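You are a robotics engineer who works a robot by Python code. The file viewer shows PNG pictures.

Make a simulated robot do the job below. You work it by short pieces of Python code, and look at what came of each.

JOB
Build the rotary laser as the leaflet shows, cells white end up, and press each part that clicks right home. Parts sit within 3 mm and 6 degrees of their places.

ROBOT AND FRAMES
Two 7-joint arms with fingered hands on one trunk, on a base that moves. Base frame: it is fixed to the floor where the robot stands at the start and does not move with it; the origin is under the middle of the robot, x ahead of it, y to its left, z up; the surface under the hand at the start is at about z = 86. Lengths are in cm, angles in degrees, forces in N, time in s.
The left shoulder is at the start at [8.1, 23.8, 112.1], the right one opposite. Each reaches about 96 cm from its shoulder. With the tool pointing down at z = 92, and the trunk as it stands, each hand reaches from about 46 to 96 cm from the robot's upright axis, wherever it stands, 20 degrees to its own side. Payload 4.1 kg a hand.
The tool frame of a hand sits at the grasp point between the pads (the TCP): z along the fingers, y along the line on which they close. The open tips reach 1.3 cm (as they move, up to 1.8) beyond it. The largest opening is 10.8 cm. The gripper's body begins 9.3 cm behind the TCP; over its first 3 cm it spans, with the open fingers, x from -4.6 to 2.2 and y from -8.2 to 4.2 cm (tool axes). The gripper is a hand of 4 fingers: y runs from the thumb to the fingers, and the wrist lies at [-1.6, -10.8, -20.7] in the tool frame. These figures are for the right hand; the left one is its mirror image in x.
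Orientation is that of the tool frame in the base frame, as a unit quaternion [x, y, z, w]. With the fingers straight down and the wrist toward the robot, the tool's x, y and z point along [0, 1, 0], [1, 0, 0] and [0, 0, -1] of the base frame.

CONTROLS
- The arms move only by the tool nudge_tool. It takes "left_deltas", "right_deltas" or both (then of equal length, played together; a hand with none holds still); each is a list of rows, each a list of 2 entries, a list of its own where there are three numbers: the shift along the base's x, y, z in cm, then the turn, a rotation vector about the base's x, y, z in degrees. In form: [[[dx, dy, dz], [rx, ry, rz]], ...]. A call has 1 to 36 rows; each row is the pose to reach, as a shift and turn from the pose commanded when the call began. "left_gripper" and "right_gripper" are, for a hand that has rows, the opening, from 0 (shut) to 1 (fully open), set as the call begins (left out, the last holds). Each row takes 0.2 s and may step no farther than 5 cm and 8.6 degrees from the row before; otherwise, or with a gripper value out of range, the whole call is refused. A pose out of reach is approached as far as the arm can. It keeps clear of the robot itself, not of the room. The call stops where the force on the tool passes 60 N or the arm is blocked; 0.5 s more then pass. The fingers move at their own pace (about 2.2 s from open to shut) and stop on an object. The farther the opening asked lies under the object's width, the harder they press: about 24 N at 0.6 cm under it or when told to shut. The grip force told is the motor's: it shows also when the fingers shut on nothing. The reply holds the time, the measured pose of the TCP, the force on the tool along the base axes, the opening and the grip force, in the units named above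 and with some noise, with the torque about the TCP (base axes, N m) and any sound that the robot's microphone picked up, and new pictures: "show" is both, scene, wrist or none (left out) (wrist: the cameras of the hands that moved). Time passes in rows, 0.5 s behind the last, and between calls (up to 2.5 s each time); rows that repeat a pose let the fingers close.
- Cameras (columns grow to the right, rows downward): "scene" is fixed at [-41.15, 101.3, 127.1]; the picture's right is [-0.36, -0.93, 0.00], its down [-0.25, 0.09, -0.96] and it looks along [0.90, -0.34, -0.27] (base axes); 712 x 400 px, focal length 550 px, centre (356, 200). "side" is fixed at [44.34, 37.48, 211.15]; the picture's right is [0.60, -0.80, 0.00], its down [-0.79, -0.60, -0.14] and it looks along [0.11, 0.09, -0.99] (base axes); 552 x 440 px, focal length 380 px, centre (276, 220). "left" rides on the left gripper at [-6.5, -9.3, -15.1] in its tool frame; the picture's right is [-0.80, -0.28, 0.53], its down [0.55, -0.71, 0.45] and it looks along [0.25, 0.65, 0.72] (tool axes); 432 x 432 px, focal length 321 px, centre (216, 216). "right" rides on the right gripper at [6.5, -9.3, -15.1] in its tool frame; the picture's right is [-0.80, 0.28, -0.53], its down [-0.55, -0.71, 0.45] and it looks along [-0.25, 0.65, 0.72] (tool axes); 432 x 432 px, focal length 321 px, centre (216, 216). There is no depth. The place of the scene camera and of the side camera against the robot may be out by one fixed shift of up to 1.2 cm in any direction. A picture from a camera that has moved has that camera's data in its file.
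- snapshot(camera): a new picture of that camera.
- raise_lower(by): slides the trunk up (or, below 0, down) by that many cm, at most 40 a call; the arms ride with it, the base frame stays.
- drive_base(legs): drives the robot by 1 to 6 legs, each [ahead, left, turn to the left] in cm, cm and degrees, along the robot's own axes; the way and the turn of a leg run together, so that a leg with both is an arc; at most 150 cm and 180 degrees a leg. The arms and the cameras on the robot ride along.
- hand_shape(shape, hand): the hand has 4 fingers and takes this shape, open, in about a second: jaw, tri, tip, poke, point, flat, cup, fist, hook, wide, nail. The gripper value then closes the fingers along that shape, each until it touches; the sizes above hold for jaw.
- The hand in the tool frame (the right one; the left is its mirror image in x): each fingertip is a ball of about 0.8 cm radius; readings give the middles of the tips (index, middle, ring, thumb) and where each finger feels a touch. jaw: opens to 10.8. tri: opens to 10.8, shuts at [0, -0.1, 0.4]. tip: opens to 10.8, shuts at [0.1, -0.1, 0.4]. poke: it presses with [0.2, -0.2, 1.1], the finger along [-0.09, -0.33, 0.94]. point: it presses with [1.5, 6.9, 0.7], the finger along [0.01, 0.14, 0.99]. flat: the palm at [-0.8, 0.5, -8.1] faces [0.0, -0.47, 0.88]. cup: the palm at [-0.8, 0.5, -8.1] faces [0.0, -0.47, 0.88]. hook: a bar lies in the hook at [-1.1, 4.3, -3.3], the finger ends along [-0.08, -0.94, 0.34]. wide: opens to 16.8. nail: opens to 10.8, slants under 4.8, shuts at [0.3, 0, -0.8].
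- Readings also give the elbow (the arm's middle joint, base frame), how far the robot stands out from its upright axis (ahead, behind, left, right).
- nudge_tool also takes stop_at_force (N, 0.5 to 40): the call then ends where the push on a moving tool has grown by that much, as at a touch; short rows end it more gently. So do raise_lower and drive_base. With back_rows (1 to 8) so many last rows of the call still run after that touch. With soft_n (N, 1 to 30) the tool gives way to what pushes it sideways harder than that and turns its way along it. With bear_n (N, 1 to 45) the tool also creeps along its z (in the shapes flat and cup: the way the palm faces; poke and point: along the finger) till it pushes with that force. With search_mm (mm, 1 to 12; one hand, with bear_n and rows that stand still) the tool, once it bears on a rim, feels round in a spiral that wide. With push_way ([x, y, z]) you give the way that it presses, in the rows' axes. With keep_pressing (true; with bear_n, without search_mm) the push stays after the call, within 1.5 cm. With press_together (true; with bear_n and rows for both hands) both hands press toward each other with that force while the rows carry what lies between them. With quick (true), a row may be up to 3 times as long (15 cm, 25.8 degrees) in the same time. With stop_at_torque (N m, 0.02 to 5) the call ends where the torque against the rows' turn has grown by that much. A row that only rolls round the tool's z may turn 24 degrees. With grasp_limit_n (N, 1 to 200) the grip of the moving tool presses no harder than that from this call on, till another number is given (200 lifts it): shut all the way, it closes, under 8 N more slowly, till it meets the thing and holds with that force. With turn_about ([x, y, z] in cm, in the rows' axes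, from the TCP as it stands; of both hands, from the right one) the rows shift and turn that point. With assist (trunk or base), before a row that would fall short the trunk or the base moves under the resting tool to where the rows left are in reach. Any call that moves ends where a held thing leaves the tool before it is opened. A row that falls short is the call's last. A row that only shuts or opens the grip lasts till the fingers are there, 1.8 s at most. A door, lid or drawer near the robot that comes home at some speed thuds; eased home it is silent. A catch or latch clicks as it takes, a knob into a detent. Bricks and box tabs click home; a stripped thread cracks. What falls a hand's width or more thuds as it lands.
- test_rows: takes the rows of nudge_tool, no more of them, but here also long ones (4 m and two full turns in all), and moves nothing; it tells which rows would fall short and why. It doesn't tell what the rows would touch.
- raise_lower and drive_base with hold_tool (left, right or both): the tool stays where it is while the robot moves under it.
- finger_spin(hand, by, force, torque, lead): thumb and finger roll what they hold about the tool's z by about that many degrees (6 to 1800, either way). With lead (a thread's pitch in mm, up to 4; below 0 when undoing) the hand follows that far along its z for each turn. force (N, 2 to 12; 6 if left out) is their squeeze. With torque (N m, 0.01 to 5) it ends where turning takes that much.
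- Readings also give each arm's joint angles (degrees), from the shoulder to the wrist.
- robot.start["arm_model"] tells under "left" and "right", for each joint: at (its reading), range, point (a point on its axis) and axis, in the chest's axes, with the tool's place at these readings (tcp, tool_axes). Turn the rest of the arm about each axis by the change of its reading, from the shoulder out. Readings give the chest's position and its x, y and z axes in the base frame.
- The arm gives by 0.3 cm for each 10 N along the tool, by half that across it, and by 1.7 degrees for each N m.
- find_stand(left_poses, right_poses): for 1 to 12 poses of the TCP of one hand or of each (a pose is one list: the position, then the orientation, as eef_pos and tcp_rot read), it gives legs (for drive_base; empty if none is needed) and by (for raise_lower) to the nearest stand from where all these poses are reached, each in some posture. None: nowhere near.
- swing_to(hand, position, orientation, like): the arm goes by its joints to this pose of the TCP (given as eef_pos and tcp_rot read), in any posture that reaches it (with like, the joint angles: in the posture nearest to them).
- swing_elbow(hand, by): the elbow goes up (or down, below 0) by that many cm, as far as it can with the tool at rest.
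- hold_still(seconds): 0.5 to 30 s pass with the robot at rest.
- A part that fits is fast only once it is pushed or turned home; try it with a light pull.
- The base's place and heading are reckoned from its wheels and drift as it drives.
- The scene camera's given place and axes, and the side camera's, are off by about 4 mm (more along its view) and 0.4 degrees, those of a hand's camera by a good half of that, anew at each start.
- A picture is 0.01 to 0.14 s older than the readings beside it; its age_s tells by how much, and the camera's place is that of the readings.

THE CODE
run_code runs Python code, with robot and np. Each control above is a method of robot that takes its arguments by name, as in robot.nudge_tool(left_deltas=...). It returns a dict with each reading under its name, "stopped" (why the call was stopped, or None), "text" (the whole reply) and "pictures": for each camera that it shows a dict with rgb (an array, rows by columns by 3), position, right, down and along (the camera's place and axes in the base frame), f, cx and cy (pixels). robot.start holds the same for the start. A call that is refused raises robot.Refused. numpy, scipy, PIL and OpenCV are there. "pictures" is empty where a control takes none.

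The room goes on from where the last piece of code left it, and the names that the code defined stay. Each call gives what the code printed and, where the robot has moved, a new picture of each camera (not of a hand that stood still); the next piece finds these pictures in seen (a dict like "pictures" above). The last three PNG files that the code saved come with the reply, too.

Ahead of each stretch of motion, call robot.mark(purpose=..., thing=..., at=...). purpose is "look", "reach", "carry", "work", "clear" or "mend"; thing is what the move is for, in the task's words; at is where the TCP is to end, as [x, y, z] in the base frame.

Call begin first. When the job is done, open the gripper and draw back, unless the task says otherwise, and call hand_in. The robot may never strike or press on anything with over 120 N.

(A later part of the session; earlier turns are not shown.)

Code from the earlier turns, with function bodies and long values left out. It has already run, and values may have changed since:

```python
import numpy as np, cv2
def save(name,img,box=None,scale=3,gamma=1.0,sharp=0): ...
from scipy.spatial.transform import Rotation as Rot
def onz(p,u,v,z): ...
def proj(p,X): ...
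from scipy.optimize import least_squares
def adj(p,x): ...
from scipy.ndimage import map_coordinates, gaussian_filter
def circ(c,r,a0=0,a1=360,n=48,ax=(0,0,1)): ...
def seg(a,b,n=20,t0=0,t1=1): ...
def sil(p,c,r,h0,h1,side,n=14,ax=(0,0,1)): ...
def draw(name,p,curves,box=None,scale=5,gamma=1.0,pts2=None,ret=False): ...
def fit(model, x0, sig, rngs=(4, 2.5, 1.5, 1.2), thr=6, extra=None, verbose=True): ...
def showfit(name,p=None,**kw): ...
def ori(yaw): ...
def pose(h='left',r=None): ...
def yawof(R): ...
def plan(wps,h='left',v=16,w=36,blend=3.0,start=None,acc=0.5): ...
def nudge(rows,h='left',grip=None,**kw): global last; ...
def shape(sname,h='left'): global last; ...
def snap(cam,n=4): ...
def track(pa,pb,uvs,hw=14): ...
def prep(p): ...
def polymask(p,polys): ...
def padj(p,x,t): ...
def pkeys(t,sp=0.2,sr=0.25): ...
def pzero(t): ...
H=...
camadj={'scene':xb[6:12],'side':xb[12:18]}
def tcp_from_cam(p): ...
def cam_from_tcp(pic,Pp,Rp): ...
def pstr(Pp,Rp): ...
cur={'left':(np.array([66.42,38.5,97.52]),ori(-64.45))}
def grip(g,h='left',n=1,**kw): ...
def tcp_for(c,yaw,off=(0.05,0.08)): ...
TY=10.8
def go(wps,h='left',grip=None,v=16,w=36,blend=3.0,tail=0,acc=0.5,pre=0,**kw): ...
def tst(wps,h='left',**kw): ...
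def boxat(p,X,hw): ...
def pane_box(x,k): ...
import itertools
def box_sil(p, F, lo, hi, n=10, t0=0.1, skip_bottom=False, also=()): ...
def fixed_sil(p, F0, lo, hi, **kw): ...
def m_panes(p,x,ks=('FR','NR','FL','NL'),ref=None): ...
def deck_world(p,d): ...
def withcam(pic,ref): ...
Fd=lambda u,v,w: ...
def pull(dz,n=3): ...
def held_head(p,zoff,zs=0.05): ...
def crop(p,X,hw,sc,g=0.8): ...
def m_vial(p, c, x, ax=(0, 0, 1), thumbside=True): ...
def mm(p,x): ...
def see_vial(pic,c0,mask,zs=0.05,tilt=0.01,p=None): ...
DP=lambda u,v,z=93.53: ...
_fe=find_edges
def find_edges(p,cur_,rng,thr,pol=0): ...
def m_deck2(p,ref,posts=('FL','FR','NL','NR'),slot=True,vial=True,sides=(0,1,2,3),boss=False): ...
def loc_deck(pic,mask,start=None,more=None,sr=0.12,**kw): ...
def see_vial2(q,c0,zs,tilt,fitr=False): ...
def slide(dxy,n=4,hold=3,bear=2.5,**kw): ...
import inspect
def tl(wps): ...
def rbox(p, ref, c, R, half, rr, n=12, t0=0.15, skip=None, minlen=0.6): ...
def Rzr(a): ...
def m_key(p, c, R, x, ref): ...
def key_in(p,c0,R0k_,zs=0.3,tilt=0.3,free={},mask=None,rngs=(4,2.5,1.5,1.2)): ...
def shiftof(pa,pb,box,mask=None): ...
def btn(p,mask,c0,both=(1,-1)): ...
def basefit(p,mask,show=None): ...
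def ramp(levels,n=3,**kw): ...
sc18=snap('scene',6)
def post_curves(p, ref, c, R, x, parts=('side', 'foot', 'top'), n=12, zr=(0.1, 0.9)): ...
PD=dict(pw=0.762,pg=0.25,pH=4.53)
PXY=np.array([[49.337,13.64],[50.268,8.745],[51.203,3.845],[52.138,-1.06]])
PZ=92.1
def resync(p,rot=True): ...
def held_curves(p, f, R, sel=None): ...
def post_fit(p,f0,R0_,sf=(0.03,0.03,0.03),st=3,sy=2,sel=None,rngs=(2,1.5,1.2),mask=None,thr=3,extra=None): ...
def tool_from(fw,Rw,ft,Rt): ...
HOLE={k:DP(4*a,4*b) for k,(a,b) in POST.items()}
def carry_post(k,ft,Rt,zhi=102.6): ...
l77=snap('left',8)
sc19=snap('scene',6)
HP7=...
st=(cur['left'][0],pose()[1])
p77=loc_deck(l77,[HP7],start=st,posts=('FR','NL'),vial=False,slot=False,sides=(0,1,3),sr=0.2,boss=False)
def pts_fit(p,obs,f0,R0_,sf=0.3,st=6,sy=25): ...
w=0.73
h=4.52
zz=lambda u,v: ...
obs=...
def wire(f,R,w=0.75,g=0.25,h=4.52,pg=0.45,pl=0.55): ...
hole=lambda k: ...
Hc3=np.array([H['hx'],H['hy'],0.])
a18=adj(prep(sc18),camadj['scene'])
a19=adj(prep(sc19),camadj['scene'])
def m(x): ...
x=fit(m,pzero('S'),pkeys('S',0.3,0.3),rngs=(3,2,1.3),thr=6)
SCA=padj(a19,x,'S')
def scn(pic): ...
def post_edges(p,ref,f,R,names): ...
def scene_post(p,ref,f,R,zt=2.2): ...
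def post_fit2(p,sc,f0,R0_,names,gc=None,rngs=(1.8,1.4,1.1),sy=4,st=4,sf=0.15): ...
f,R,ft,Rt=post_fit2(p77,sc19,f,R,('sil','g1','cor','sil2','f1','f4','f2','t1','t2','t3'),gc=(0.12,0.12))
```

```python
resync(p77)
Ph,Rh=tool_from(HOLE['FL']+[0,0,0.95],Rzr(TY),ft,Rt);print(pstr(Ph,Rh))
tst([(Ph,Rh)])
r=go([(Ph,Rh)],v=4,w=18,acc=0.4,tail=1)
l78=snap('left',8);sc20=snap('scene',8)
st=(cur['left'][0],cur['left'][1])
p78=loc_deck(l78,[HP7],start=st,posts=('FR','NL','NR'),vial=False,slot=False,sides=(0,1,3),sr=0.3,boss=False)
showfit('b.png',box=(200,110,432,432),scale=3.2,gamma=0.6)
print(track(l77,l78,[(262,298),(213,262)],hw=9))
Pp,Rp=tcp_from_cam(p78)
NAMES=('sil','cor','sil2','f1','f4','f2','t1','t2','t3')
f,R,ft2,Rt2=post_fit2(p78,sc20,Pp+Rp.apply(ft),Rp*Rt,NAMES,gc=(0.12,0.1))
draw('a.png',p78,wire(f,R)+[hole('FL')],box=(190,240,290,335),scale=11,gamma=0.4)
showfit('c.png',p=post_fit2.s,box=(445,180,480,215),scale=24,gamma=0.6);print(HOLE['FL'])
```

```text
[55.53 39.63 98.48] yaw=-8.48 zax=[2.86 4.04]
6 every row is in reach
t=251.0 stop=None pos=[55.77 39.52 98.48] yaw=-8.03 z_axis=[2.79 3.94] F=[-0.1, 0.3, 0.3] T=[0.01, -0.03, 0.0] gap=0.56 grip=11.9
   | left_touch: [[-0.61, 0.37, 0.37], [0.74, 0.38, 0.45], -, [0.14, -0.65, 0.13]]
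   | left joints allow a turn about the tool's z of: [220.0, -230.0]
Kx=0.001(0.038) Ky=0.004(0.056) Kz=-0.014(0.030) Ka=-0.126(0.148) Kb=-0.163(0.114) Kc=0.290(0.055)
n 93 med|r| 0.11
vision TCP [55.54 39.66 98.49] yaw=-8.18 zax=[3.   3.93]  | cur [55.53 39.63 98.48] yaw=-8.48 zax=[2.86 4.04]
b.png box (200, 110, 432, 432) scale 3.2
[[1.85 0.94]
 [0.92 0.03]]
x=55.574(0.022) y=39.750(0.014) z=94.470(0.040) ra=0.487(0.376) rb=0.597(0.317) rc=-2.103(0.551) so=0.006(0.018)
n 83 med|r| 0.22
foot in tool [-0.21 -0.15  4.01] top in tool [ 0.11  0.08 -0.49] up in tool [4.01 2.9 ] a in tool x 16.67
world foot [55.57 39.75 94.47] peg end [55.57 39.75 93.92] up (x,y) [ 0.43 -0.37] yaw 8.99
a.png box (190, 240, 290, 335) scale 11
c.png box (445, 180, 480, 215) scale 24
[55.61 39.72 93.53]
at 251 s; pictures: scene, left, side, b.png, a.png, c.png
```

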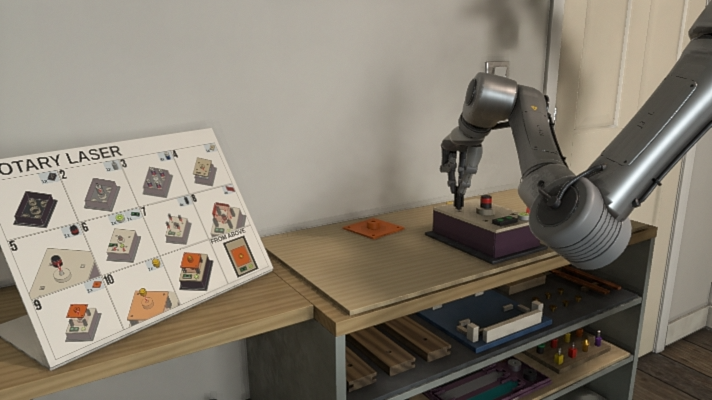

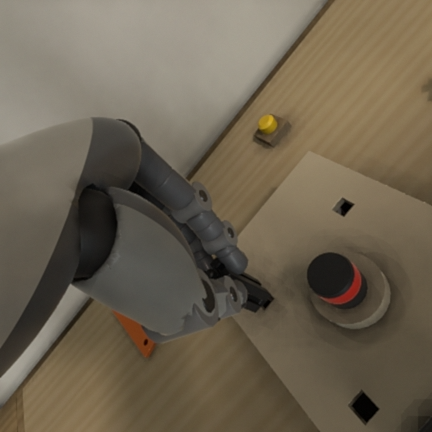

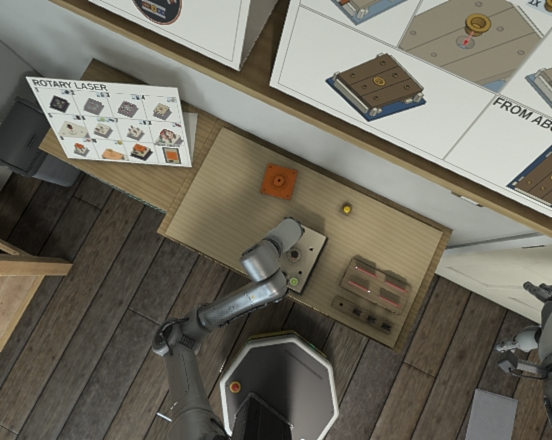

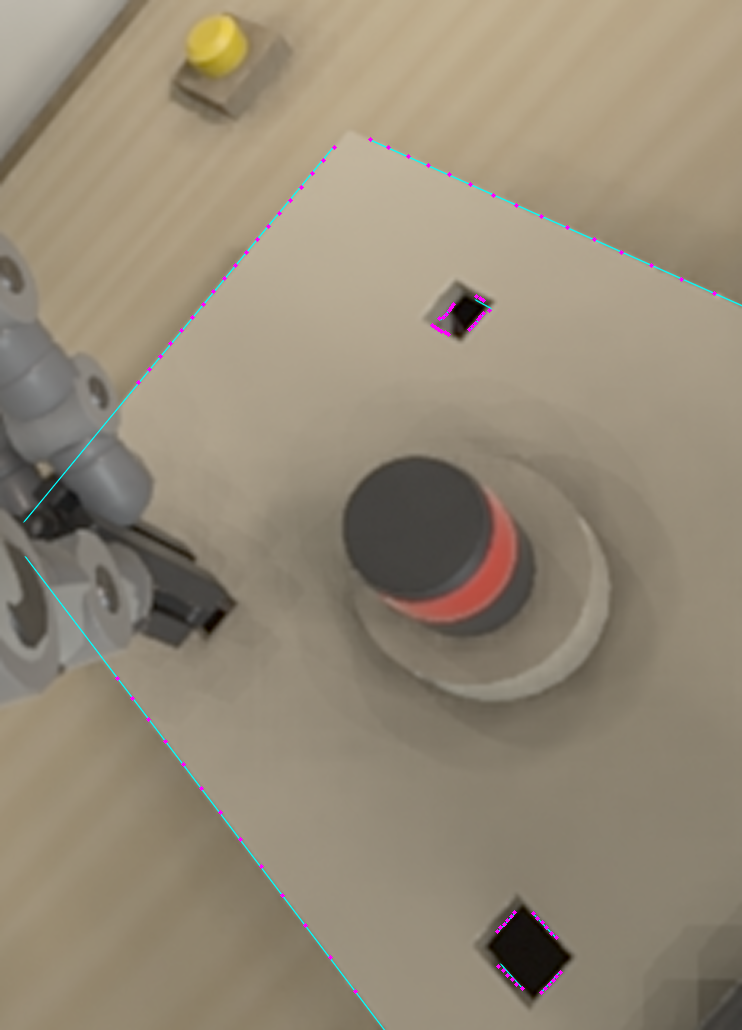

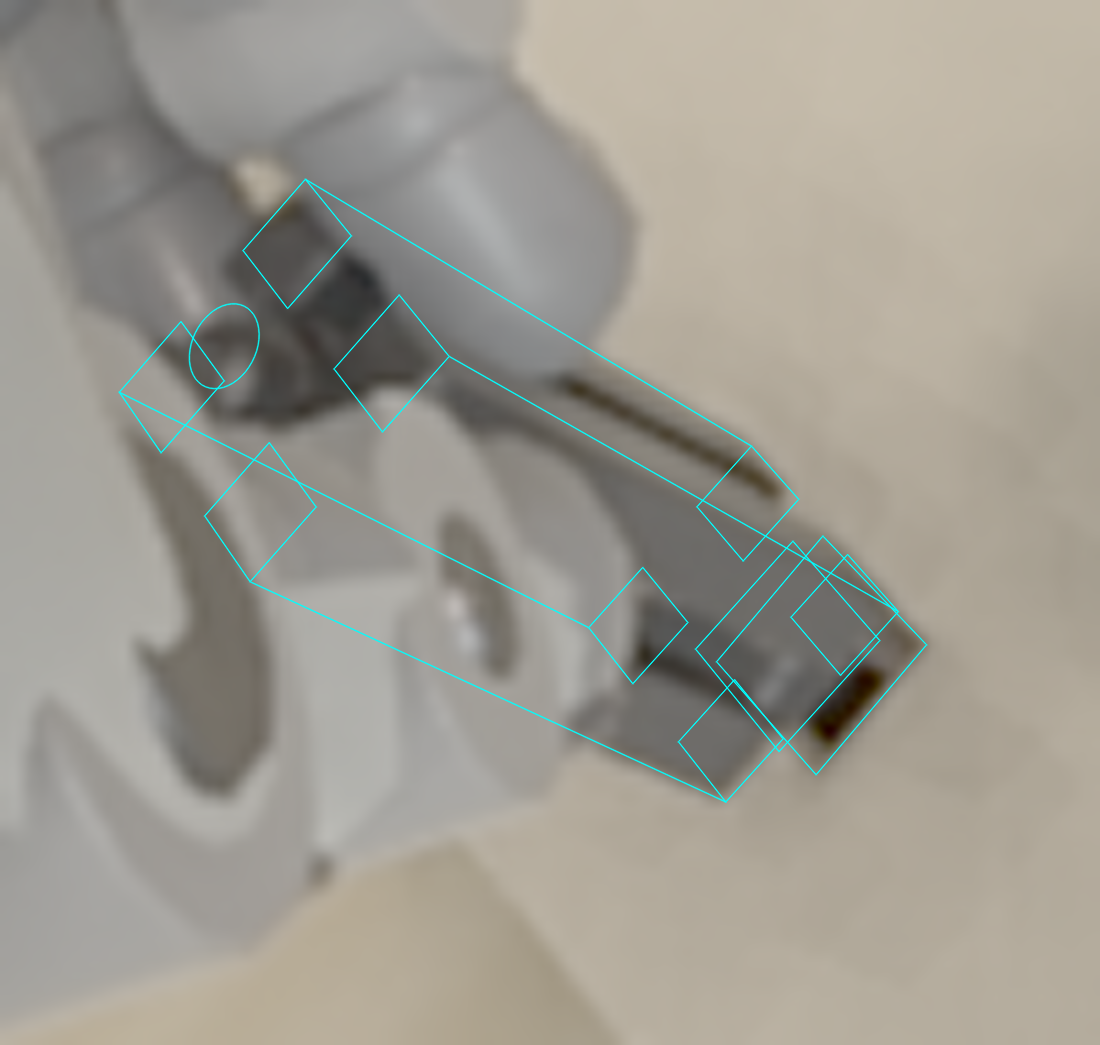

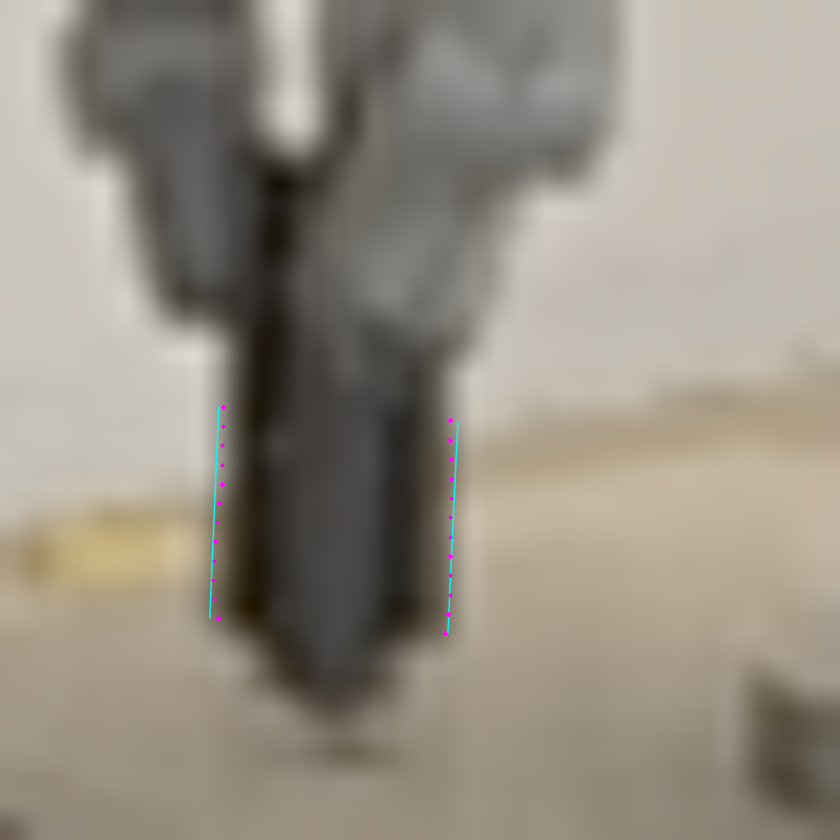

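```python
resync(p78,rot=False)
def lower(d,dyaw,depth,about,force=3,first=0.3,v=1.6,dR=None):
    Pc,Rc=cur['left'];dR=Rzr(dyaw) if dR is None else Rzr(dyaw)*dR
    Pn=about+dR.apply(Pc-about)+[d[0],d[1],0];z0=pose()[0][2]
    r=go([(Pn-[0,0,first],dR*Rc),(Pn-[0,0,depth],None)],v=v,w=10,blend=0.15,acc=0.3,stop_at_force=force)
    dz=z0-pose()[0][2];print('went down',round(dz,2),r.get('heard'))
    if r['stopped']: cur['left']=(Pn-[0,0,dz],dR*Rc)
    return r
r=lower((0.035,-0.025),0.9,1.1,f)
l79=snap('left',6);sc21=snap('scene',6)
st=(cur['left'][0],cur['left'][1])
p79=loc_deck(l79,[HP7],start=st,posts=('FR','NL','NR'),vial=False,slot=False,sides=(0,1,3),sr=0.3,boss=False)
Pp,Rp=tcp_from_cam(p79)
f,R,ft2,Rt2=post_fit2(p79,sc21,Pp+Rp.apply(ft2),Rp*Rt2,NAMES,gc=(0.12,0.1))
draw('a.png',p79,wire(f,R)+[hole('FL')],box=(190,240,290,335),scale=11,gamma=0.4)
showfit('c.png',p=post_fit2.s,box=(445,180,480,215),scale=24,gamma=0.6);print(HOLE['FL'])
```

```text
t=253.1 stop=stopped in row 5 (left hand): the force on the tool changed by as much as was asked; the commanded pose now lies on the row's line, as far along as the tool got pos=[55.6  39.64 97.43] yaw=-7.38 z_axis=[2.68 3.89] F=[0.3, 0.5, 1.7] T=[0.01, -0.01, 0.0] gap=0.65 grip=11.7
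   | left_touch: [[-0.44, 0.4, 0.29], [0.8, 0.35, 0.45], -, [0.14, -0.65, 0.09]]
   | left joints allow a turn about the tool's z of: [220.0, -230.0]
   | stopped in row 5 (left hand): the force on the tool changed by as much as was asked; the commanded pose now lies on the row's line, as far along as the tool got
went down 1.05 None
Kx=-0.105(0.035) Ky=0.025(0.054) Kz=0.102(0.028) Ka=-0.085(0.148) Kb=-0.134(0.109) Kc=-0.092(0.055)
n 92 med|r| 0.11
vision TCP [55.51 39.62 97.56] yaw=-7.67 zax=[2.94 3.99]  | cur [55.57 39.64 97.44] yaw=-7.58 zax=[2.8  4.08]
x=55.603(0.021) y=39.712(0.013) z=93.628(0.037) ra=-0.498(0.357) rb=-1.021(0.280) rc=3.389(0.486) so=0.007(0.018)
n 83 med|r| 0.14
foot in tool [-0.2  -0.08  3.93] top in tool [ 0.15  0.06 -0.58] up in tool [4.37 1.83] a in tool x 19.94
world foot [55.6  39.71 93.63] peg end [55.61 39.71 93.08] up (x,y) [-0.55  0.09] yaw 12.9
a.png box (190, 240, 290, 335) scale 11
c.png box (445, 180, 480, 215) scale 24
[55.61 39.72 93.53]
at 253 s; pictures: scene, left, side, a.png, c.png
```

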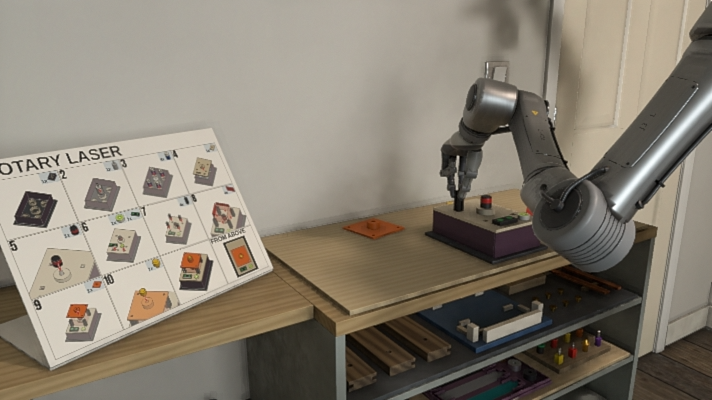

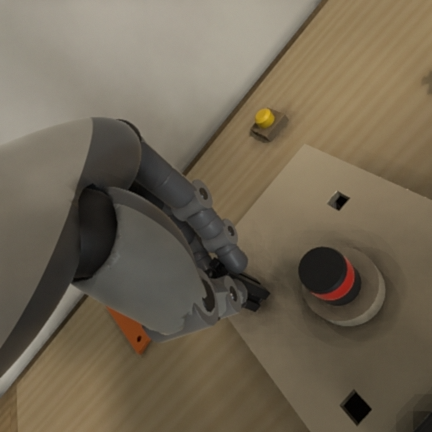

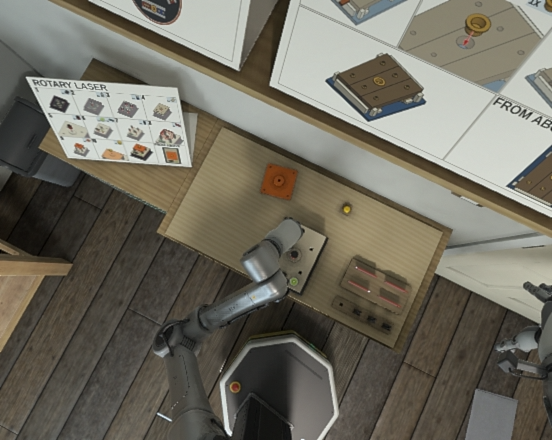

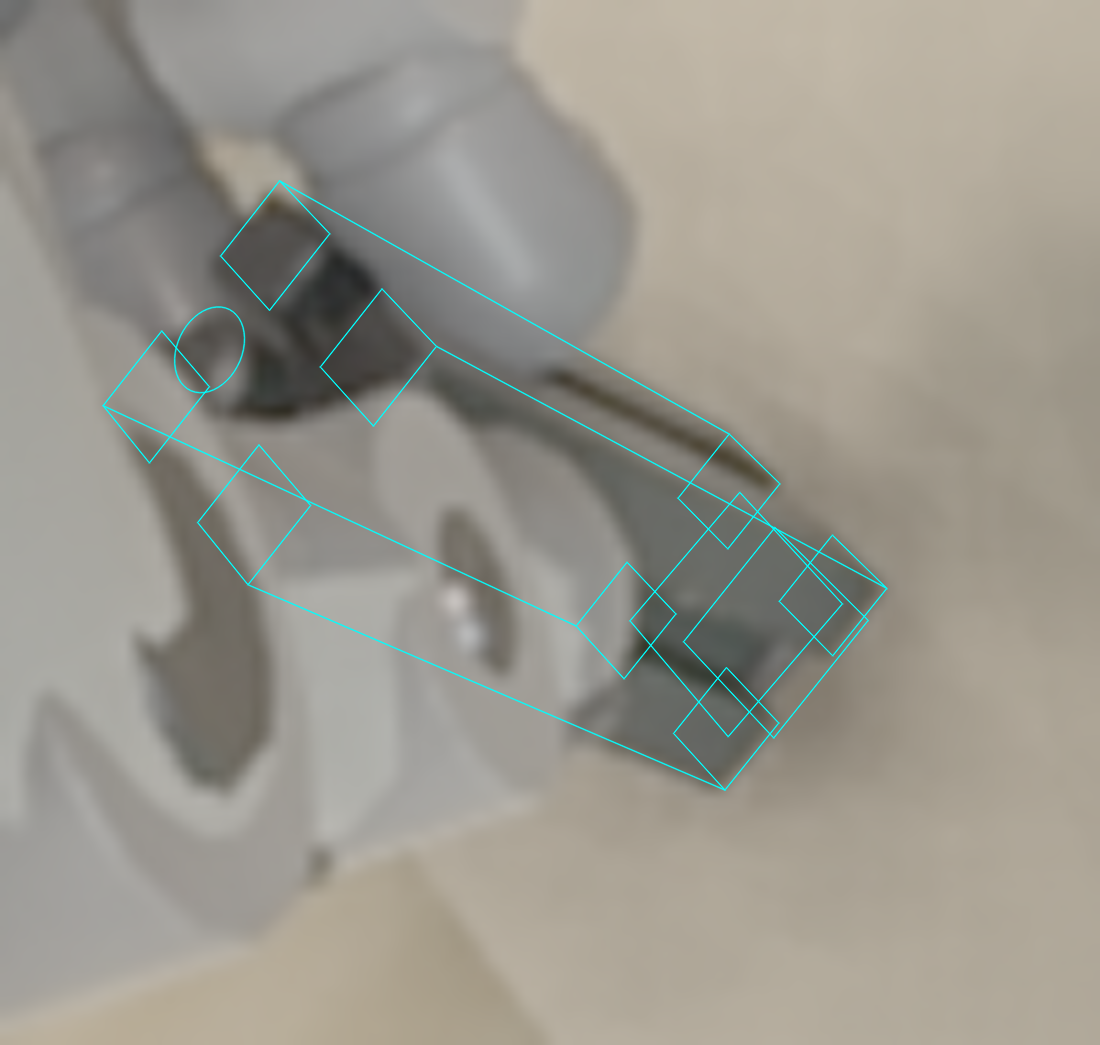

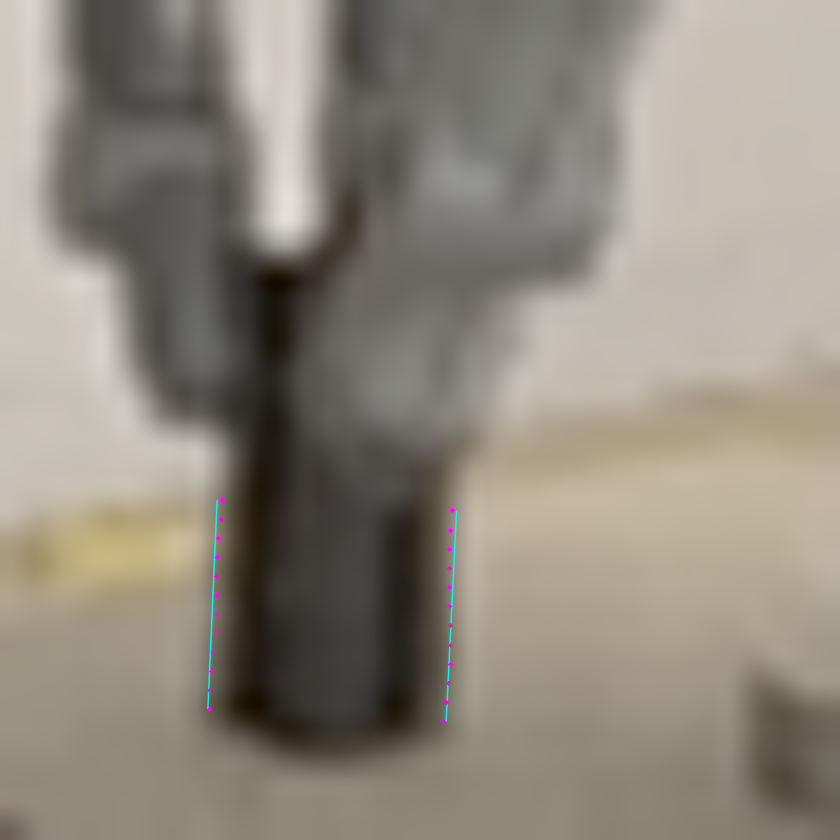

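```python
resync(p79,rot=False)
robot.mark(purpose="work",thing="post",at=[float(t) for t in cur['left'][0]-[0,0,0.12]])
r=ramp((5,6.5,8,9.5),n=3)
```

```text
t=254.2 stop=None pos=[55.82 39.49 97.26] yaw=-7.55 z_axis=[2.7  4.04] F=[0.2, -0.5, 3.5] T=[0.01, 0.01, -0.02] gap=0.76 grip=11.5
   | left_mean force: [-0.06, -0.5, 2.66]
   | left_touch: [[-0.48, 0.45, 0.21], [0.83, 0.36, 0.42], -, [0.11, -0.78, 0.04]]
   | left joints allow a turn about the tool's z of: [220.0, -230.0]
   | heard: snap
  >> 5 0.17 snap
at 254 s; pictures: scene, side
```

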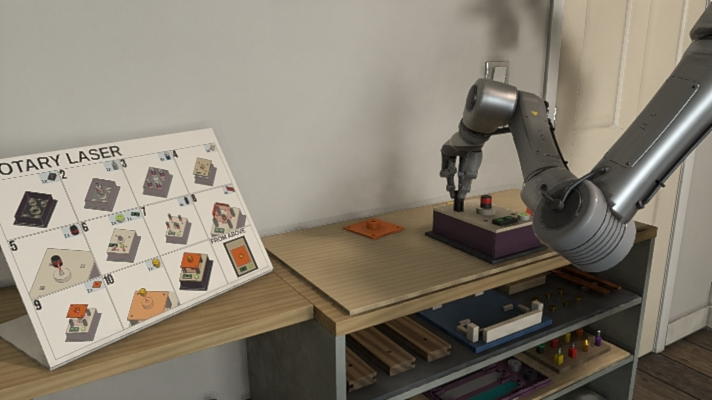

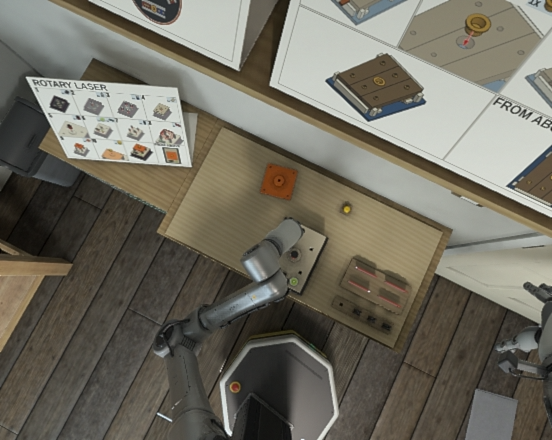

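```python
cur['left']=(cur['left'][0]+[0,0,-0.13-0.17],cur['left'][1])
r=pull(0.36,n=3);print(r.get('heard'))
l80=snap('left',4)
print('post',track(l79,l80,[(258,297)],hw=9),'holes',track(l79,l80,[(339,200),(356,405)],hw=12))
```

```text
t=255.7 stop=None pos=[55.82 39.69 97.42] yaw=-7.55 z_axis=[2.69 3.88] F=[-0.1, -1.9, -2.6] T=[0.02, 0.03, 0.0] gap=0.61 grip=12.1
   | left_mean force: [0.45, -1.9, -3.32]
   | left_touch: [[-0.53, 0.54, 0.43], [0.79, 0.45, 0.45], -, [0.05, -0.61, -0.01]]
   | left joints allow a turn about the tool's z of: [220.0, -230.0]
None
post [[0.08 0.87]] holes [[-0.18  0.51]
 [-0.05  1.56]]
at 256 s; pictures: scene, side
```

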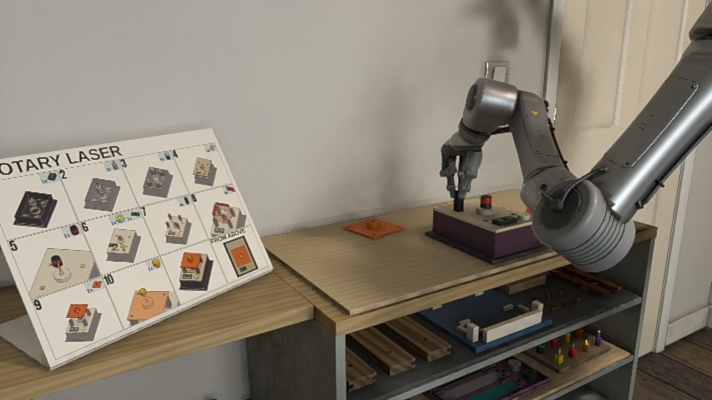

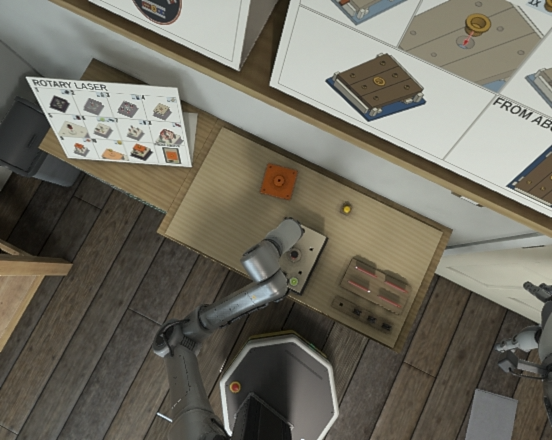

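```python
def let_go(thing,gap,z,Rn=None,relief=0.14):
    Pc,Rc=cur['left'];robot.mark(purpose="clear",thing=thing,at=[float(Pc[0]),float(Pc[1]),float(z)])
    up=Rc.apply([0,0,-1]);up=np.array([0,0,1.])
    rows=[[[0.,0,-relief],[0.,0,0]]]*2
    rest=plan([(Pc+[0,0,1.6],None),((Pc[0],Pc[1],z),Rn)],v=9,w=30,start=(Pc-[0,0,relief],Rc),blend=0.6,acc=0.4)
    rows+=[[[float(a[0]),float(a[1]),float(a[2]-relief)],b] for a,b in rest]
    r=nudge(rows,'left',gap);cur['left']=(np.array([Pc[0],Pc[1],z]),Rn if Rn is not None else Rc);print(r.get('heard'));return r
r=let_go('post',2.9,101.0,ori(-4))
shape('tip')
l81=snap('left',4)
def to_post(i,z=94.6,off=(-0.05,0.0)):
    Pc=cur['left'][0];T=tcp_for([*PXY[i],z],TY,off=off)
    wp=[((Pc[0]+0.3*(T[0]-Pc[0]),Pc[1]+0.3*(T[1]-Pc[1]),101.2),ori(0.3*TY+0.7*yawof(cur['left'][1]))),((T[0],T[1]+1,z+3),ori(TY)),(T,None)]
    tst(wp);robot.mark(purpose="reach",thing="post",at=[float(T[0]),float(T[1]),91.5])
    return go(wp,grip=2.8,v=18,w=40,blend=2.5)
r=to_post(1);print(r['left_fingertips'])
l82=snap('left',8);save('a.png',l82['rgb'],scale=2.5,gamma=0.6);save('b.png',l81['rgb'],scale=2.5,gamma=0.6)
```

```text
t=257.4 stop=None pos=[ 55.75  39.51 100.83] yaw=-4.05 z_axis=[-0.16  0.17] F=[-0.4, 0.8, -0.6] T=[0.01, -0.01, 0.0] gap=3.07 grip=0.0
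   | left joints allow a turn about the tool's z of: [220.0, -220.0]
   | heard: pop
pop
t=258.2 stop=None pos=[ 55.75  39.51 100.82] yaw=-4.05 z_axis=[-0.23  0.25] F=[-0.1, -0.6, 0.5] T=[0.0, -0.01, 0.0] gap=10.53 grip=0.1
[[-0.15, 6.0, 0.41], [1.0, -0.49, -4.71], [2.67, -0.83, -5.96], [0.68, -5.98, 0.15]]
11 every row is in reach
t=261.7 stop=None pos=[50.57  8.68 94.52] yaw=11.20 z_axis=[0. 0.] F=[0.1, 0.1, 0.3] T=[0.03, -0.02, 0.01] gap=2.71 grip=0.2
   | left joints allow a turn about the tool's z of: [290.0, -30.0]
[[0.03, 2.1, 0.47], [0.99, -0.36, -5.15], [2.67, -0.83, -5.96], [0.16, -2.25, 0.25]]
at 262 s; pictures: scene, left, side, a.png, b.png
```

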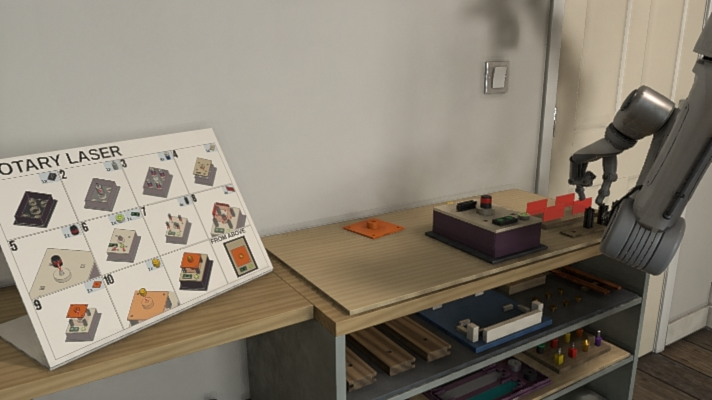

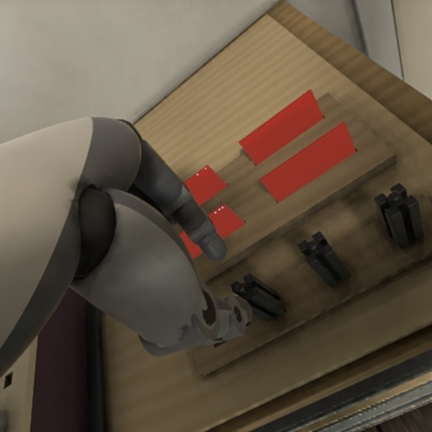

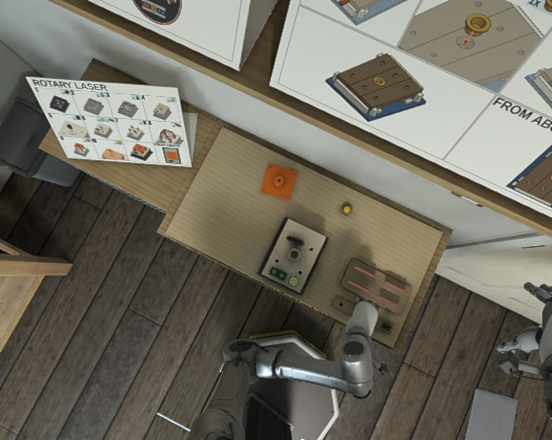

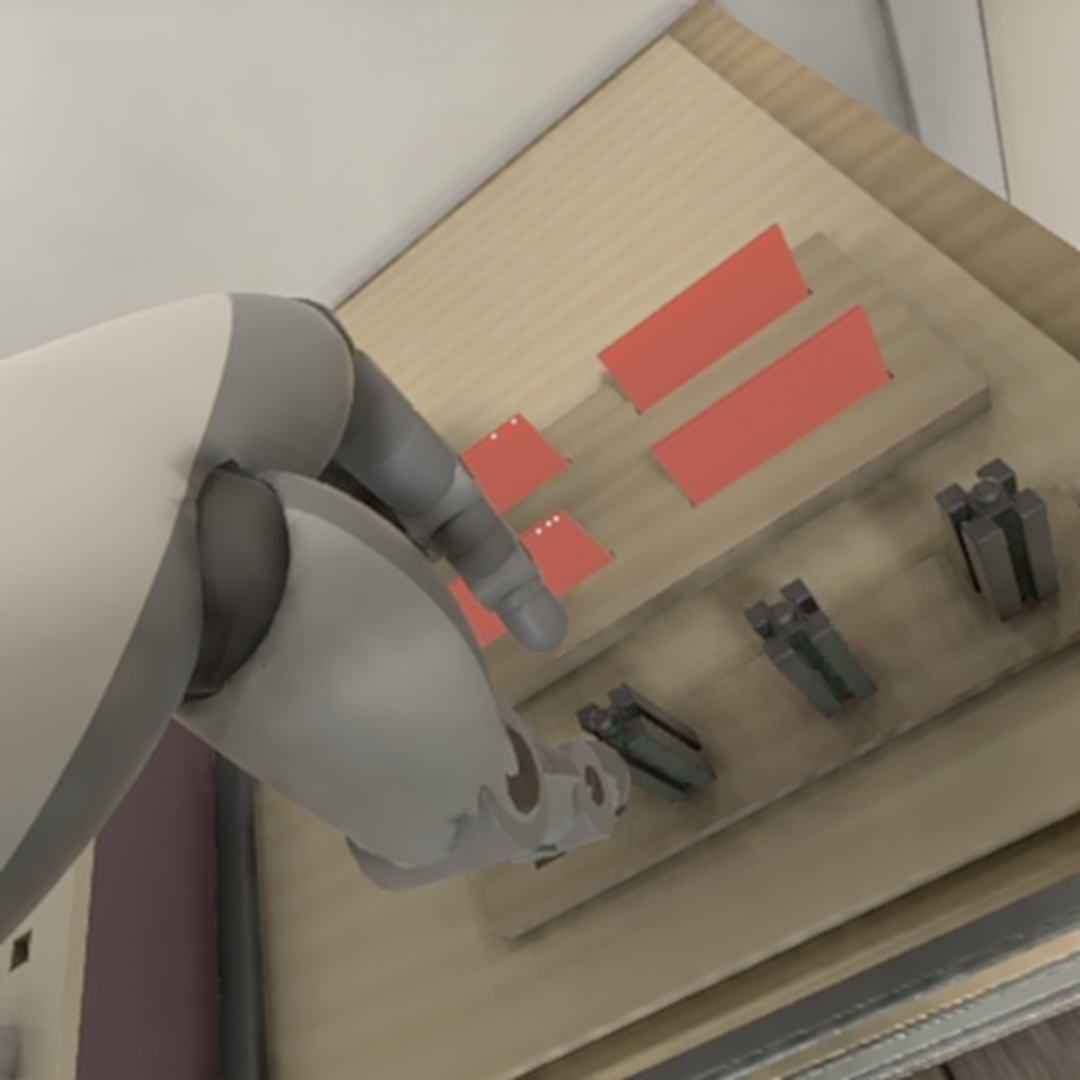

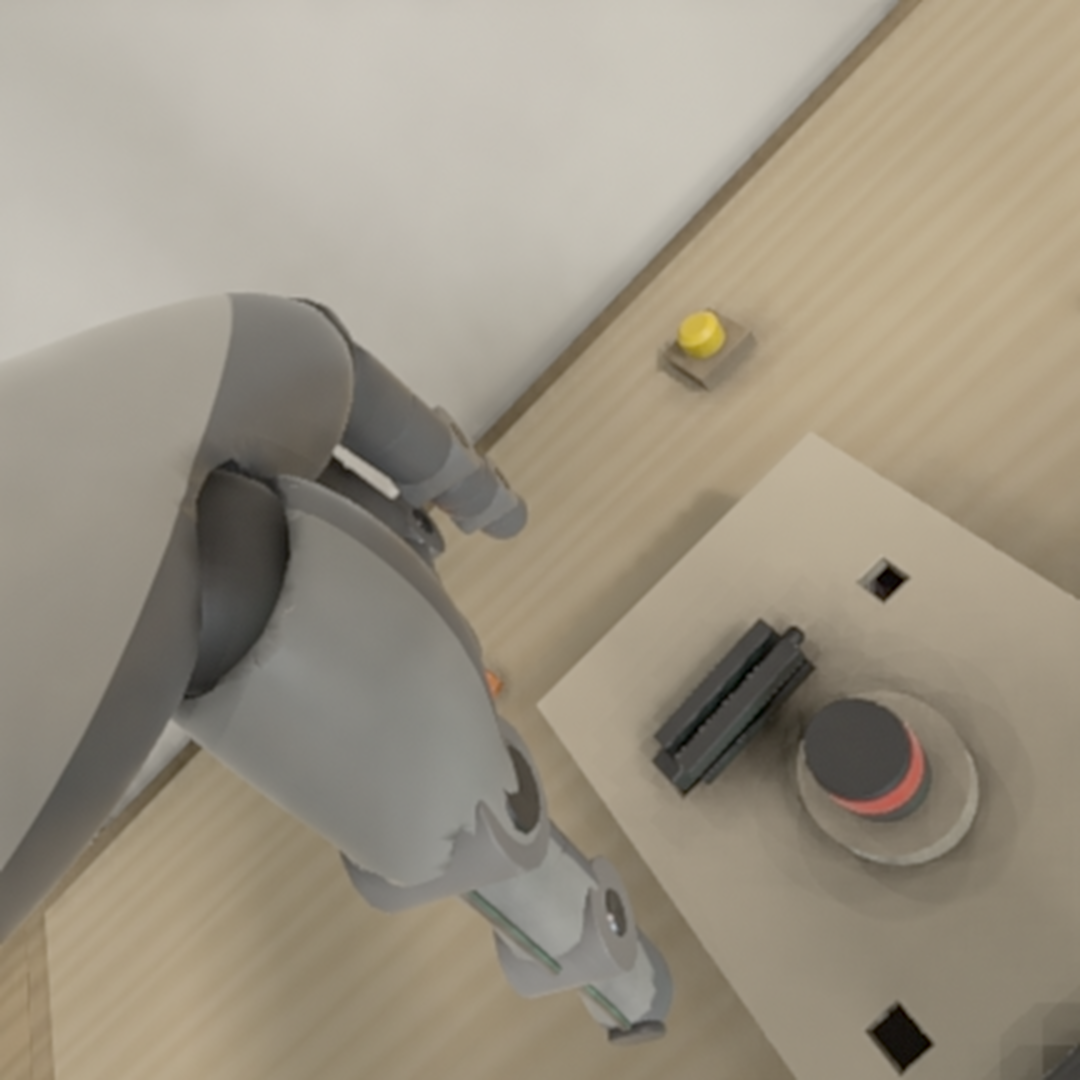

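```python
OM8=[(0,140),(95,115),(135,122),(146,138),(185,182),(228,245),(222,262),(205,262),(196,275),(205,288),(215,298),(238,295),(253,308),(253,330),(240,342),(150,358),(135,340),(70,292),(0,375)]
def loc_rack(pic,ids,mask,deck=False):
    q=cam_from_tcp(pic,cur['left'][0],pose()[1]);polymask(q,[mask])
    def m(x):
        qq=padj(q,x,'K');out=[]
        for i in ids: out+=post_curves(qq,(q['position'],np.array([*PXY[i],PZ]),Rzr(TY)),np.array([*PXY[i],PZ]),Rzr(TY),PD)
        return out
    # coarse start from the tops
    best_=None
    for dx in np.arange(-0.3,0.31,0.1):
        for dy in np.arange(-0.3,0.31,0.1):
            x={**pzero('K'),'Kx':dx,'Ky':dy};sc=0
            for a,c_ in m(x):
                uv=proj(a,c_);t=np.gradient(uv,axis=0);t/=np.linalg.norm(t,axis=1)[:,None];n=np.c_[t[:,1],-t[:,0]]
                Y=a['_g'][...,0];gg=lambda Q:map_coordinates(Y,[Q[:,1]-0.5,Q[:,0]-0.5],order=1,mode='nearest')
                sc+=np.sqrt(np.abs(gg(uv+n)-gg(uv-n))).mean()
            if best_ is None or sc>best_[0]: best_=(sc,dx,dy)
    x=fit(m,{**pzero('K'),'Kx':best_[1],'Ky':best_[2]},pkeys('K',0.15,0.15),rngs=(2,1.5,1.1),thr=4)
    p=padj(q,x,'K');print(pstr(*tcp_from_cam(p)),'|',pstr(*cur['left']));return p
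p82=loc_rack(l82,(1,2,3),OM8)
showfit('a.png',box=(222,175,432,330),scale=5.5,gamma=0.4)
save('b.png',l81['rgb'],box=(240,220,400,360),scale=7,gamma=0.5)
```

```text
Kx=0.000(0.044) Ky=0.000(0.036) Kz=0.000(0.027) Ka=0.000(0.093) Kb=-0.000(0.128) Kc=0.000(0.086)
n 143 med|r| 0.37
[50.26  8.79 94.6 ] yaw=11.20 zax=[-0. -0.] | [50.26  8.79 94.6 ] yaw=10.80 zax=[0. 0.]
a.png box (222, 175, 432, 330) scale 5.5
at 262 s; pictures: a.png, b.png
```

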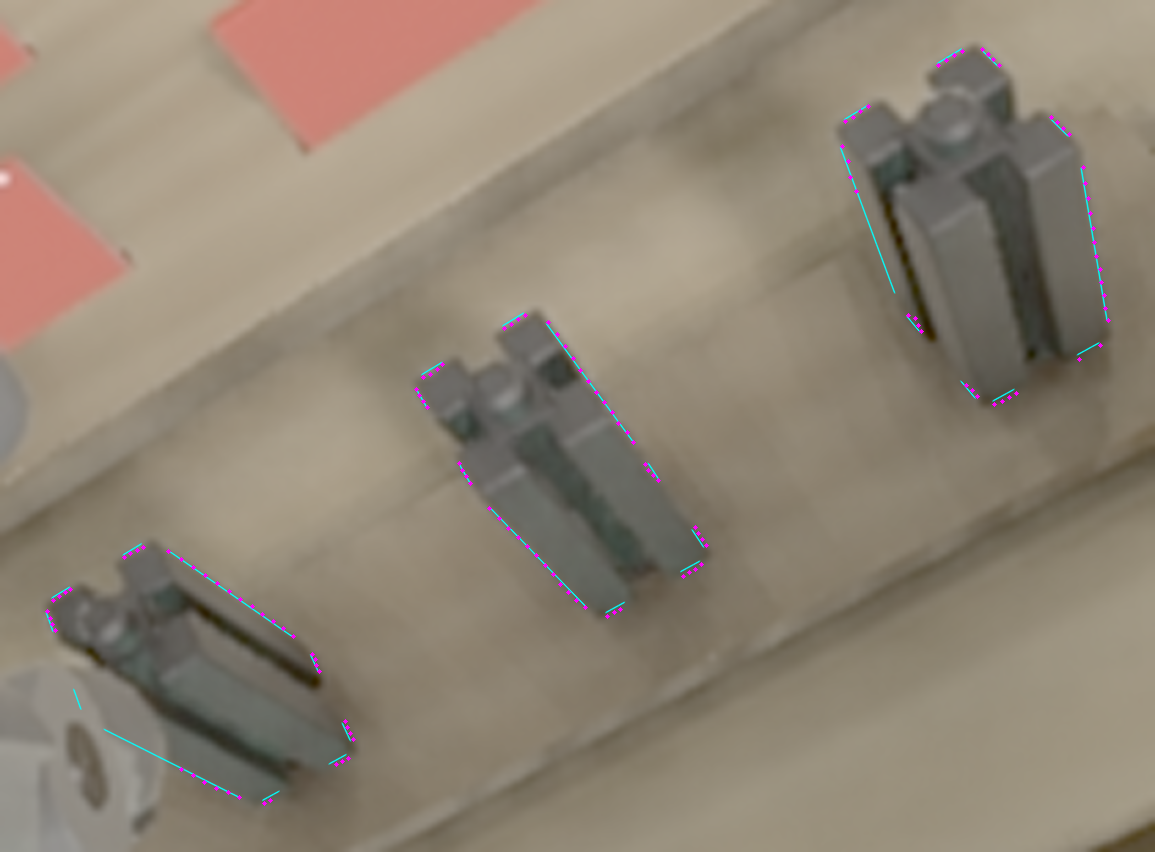

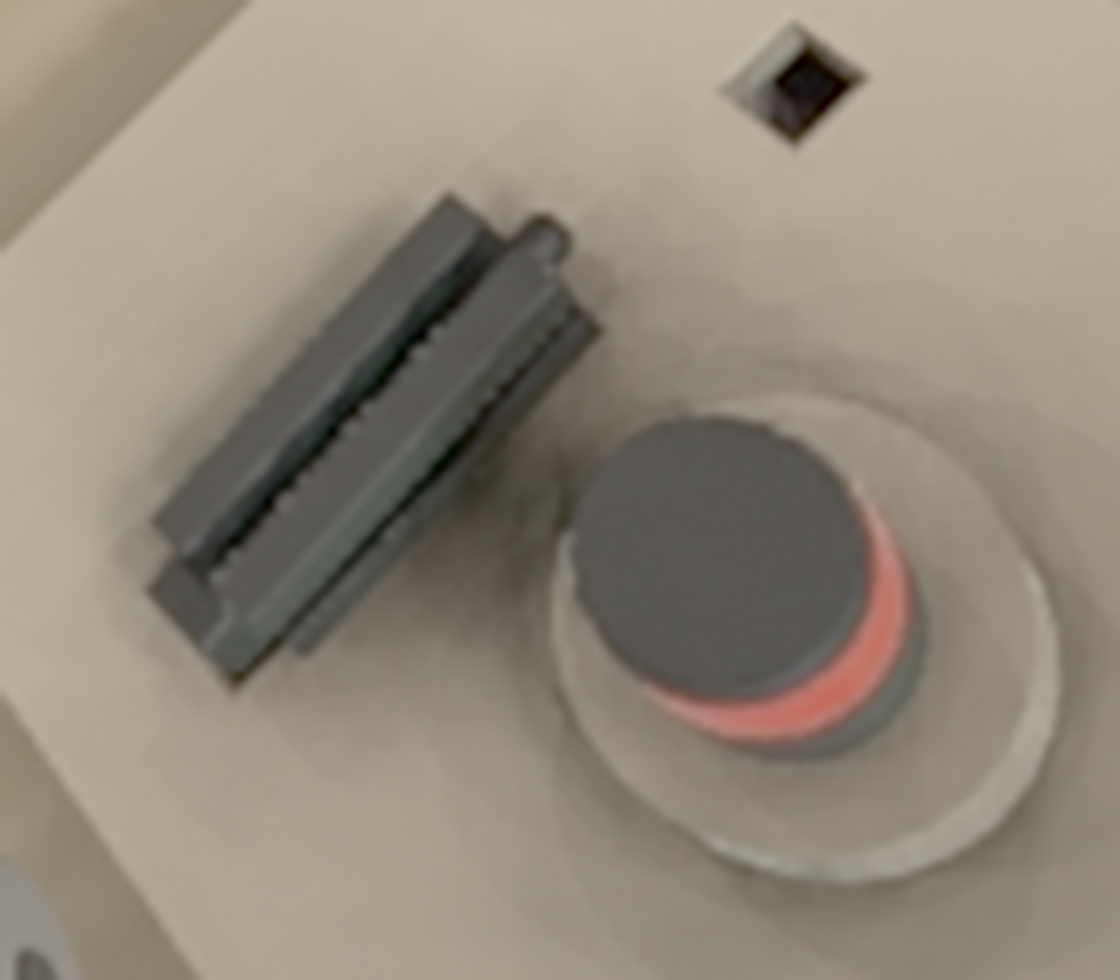

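```python
src=inspect.getsource(loc_rack).replace("'Kx':best_[1],'Ky':best_[2]","'Kx':round(best_[1],3),'Ky':round(best_[2],3),'Kz':0.05")
exec(src)
p82=loc_rack(l82,(1,2,3),OM8)
# fallen post
keep=cur['left'];st=(np.array([55.52,39.62,101.0]),ori(-4.2))
OM9=[(0,140),(95,115),(135,122),(146,138),(190,165),(213,200),(205,220),(182,222),(200,292),(217,330),(246,347),(272,390),(268,420),(240,420),(195,400),(185,362),(145,366),(115,335),(66,292),(0,378)]
p81=loc_deck(l81,[OM9],start=st,posts=('FR','NL'),vial=False,slot=False,sides=(0,1,3),sr=0.3)
zz=lambda u,v:np.array([u,v])/7+[240,220]
ztop=93.53+1.5
for nm,uv,z in(('far top pin end',zz(450,190),ztop),('far top foot end',zz(150,522),ztop),('near bottom pin end',zz(603,327),93.53),('near bottom foot',zz(300,657),93.53),('pin',zz(548,232),94.28),('peg far top',zz(147,592),94.73),('peg near bottom',zz(234,692),93.83)):
    X=onz(p81,uv[0],uv[1],z);print(nm,Rzr(-TY).apply(X-Hc3))
```

```text
Kx=-0.017(0.037) Ky=-0.031(0.035) Kz=-0.005(0.020) Ka=0.139(0.084) Kb=-0.126(0.104) Kc=-0.005(0.065)
n 143 med|r| 0.19
[50.27  8.8  94.63] yaw=11.19 zax=[0.13 0.14] | [50.26  8.79 94.6 ] yaw=10.80 zax=[0. 0.]
Kx=0.024(0.053) Ky=-0.014(0.057) Kz=-0.016(0.033) Ka=0.002(0.129) Kb=-0.145(0.133) Kc=0.056(0.053)
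n 99 med|r| 0.05
vision TCP [ 55.58  39.62 101.01] yaw=-4.14 zax=[0.15 0.  ]  | cur [ 55.52  39.62 101.  ] yaw=-4.20 zax=[0. 0.]
far top pin end [ 5.02 -0.78 95.03]
far top foot end [ 4.72  3.77 95.03]
near bottom pin end [ 3.55 -0.87 93.53]
near bottom foot [ 3.27  3.7  93.53]
pin [ 4.33 -1.17 94.28]
peg far top [ 4.34  4.3  94.73]
peg near bottom [ 3.35  4.41 93.83]
at 262 s; pictures: none, as the robot has not moved
```

```python
def pick_post(p,i,off=(0.02,-0.06)):
    resync(p)
    T=tcp_for([*PXY[i],91.5],TY,off=off)
    r=go([(T+[0,0,1.8],ori(TY)),(T,None)],v=6,blend=0.8,acc=0.35)
    return grip(0.0,n=1,grasp_limit_n=12)
r=pick_post(p82,1)
l83=snap('left',8);save('a.png',l83['rgb'],box=(170,190,300,330),scale=8,gamma=0.4)
TH7=[(0,140),(95,115),(135,122),(146,138),(190,190),(232,250),(230,268),(222,264),(206,262),(204,273),(211,282),(229,281),(236,284),(246,288),(250,300),(249,310),(241,320),(150,345),(135,330),(70,292),(0,375)]
p83=loc_rack(l83,(2,3),TH7)
cs_=[c_[1] for c_ in fit.M]+wire(np.array([*PXY[1],PZ-4.52]),Rzr(TY))
draw('b.png',p83,cs_,box=(190,200,340,330),scale=8,gamma=0.4)
```

```text
t=263.0 stop=None pos=[50.53  8.66 91.43] yaw=10.55 z_axis=[-0.25  0.06] F=[-0.1, 0.0, -0.8] T=[0.01, -0.01, -0.01] gap=2.7 grip=0.0
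   | left joints allow a turn about the tool's z of: [330.0, -40.0]
t=264.5 stop=None pos=[50.54  8.69 91.44] yaw=10.55 z_axis=[-0.25  0.06] F=[0.1, -0.3, 0.0] T=[-0.01, -0.03, -0.01] gap=0.96 grip=8.3
   | left_mean force: [0.04, -0.28, -0.07]
   | left_touch: [[-0.25, 0.4, 0.28], -, -, [-0.09, -0.55, 0.1]]
   | left joints allow a turn about the tool's z of: [330.0, -40.0]
[[-0.21, 0.82, 0.3], [0.97, -0.36, -5.71], [2.66, -0.82, -6.67], [-0.09, -1.13, 0.15]] [('left_touch', [[-0.25, 0.4, 0.28], None, None, [-0.09, -0.55, 0.1]])]
Kx=-0.058(0.033) Ky=0.068(0.033) Kz=-0.065(0.020) Ka=-0.090(0.088) Kb=-0.225(0.106) Kc=0.025(0.091)
n 108 med|r| 0.14
[50.33  8.78 91.45] yaw=10.57 zax=[-0.02 -0.03] | [50.33  8.74 91.5 ] yaw=10.80 zax=[-0. -0.]
b.png box (190, 200, 340, 330) scale 8
at 265 s; pictures: scene, left, side, a.png, b.png
```

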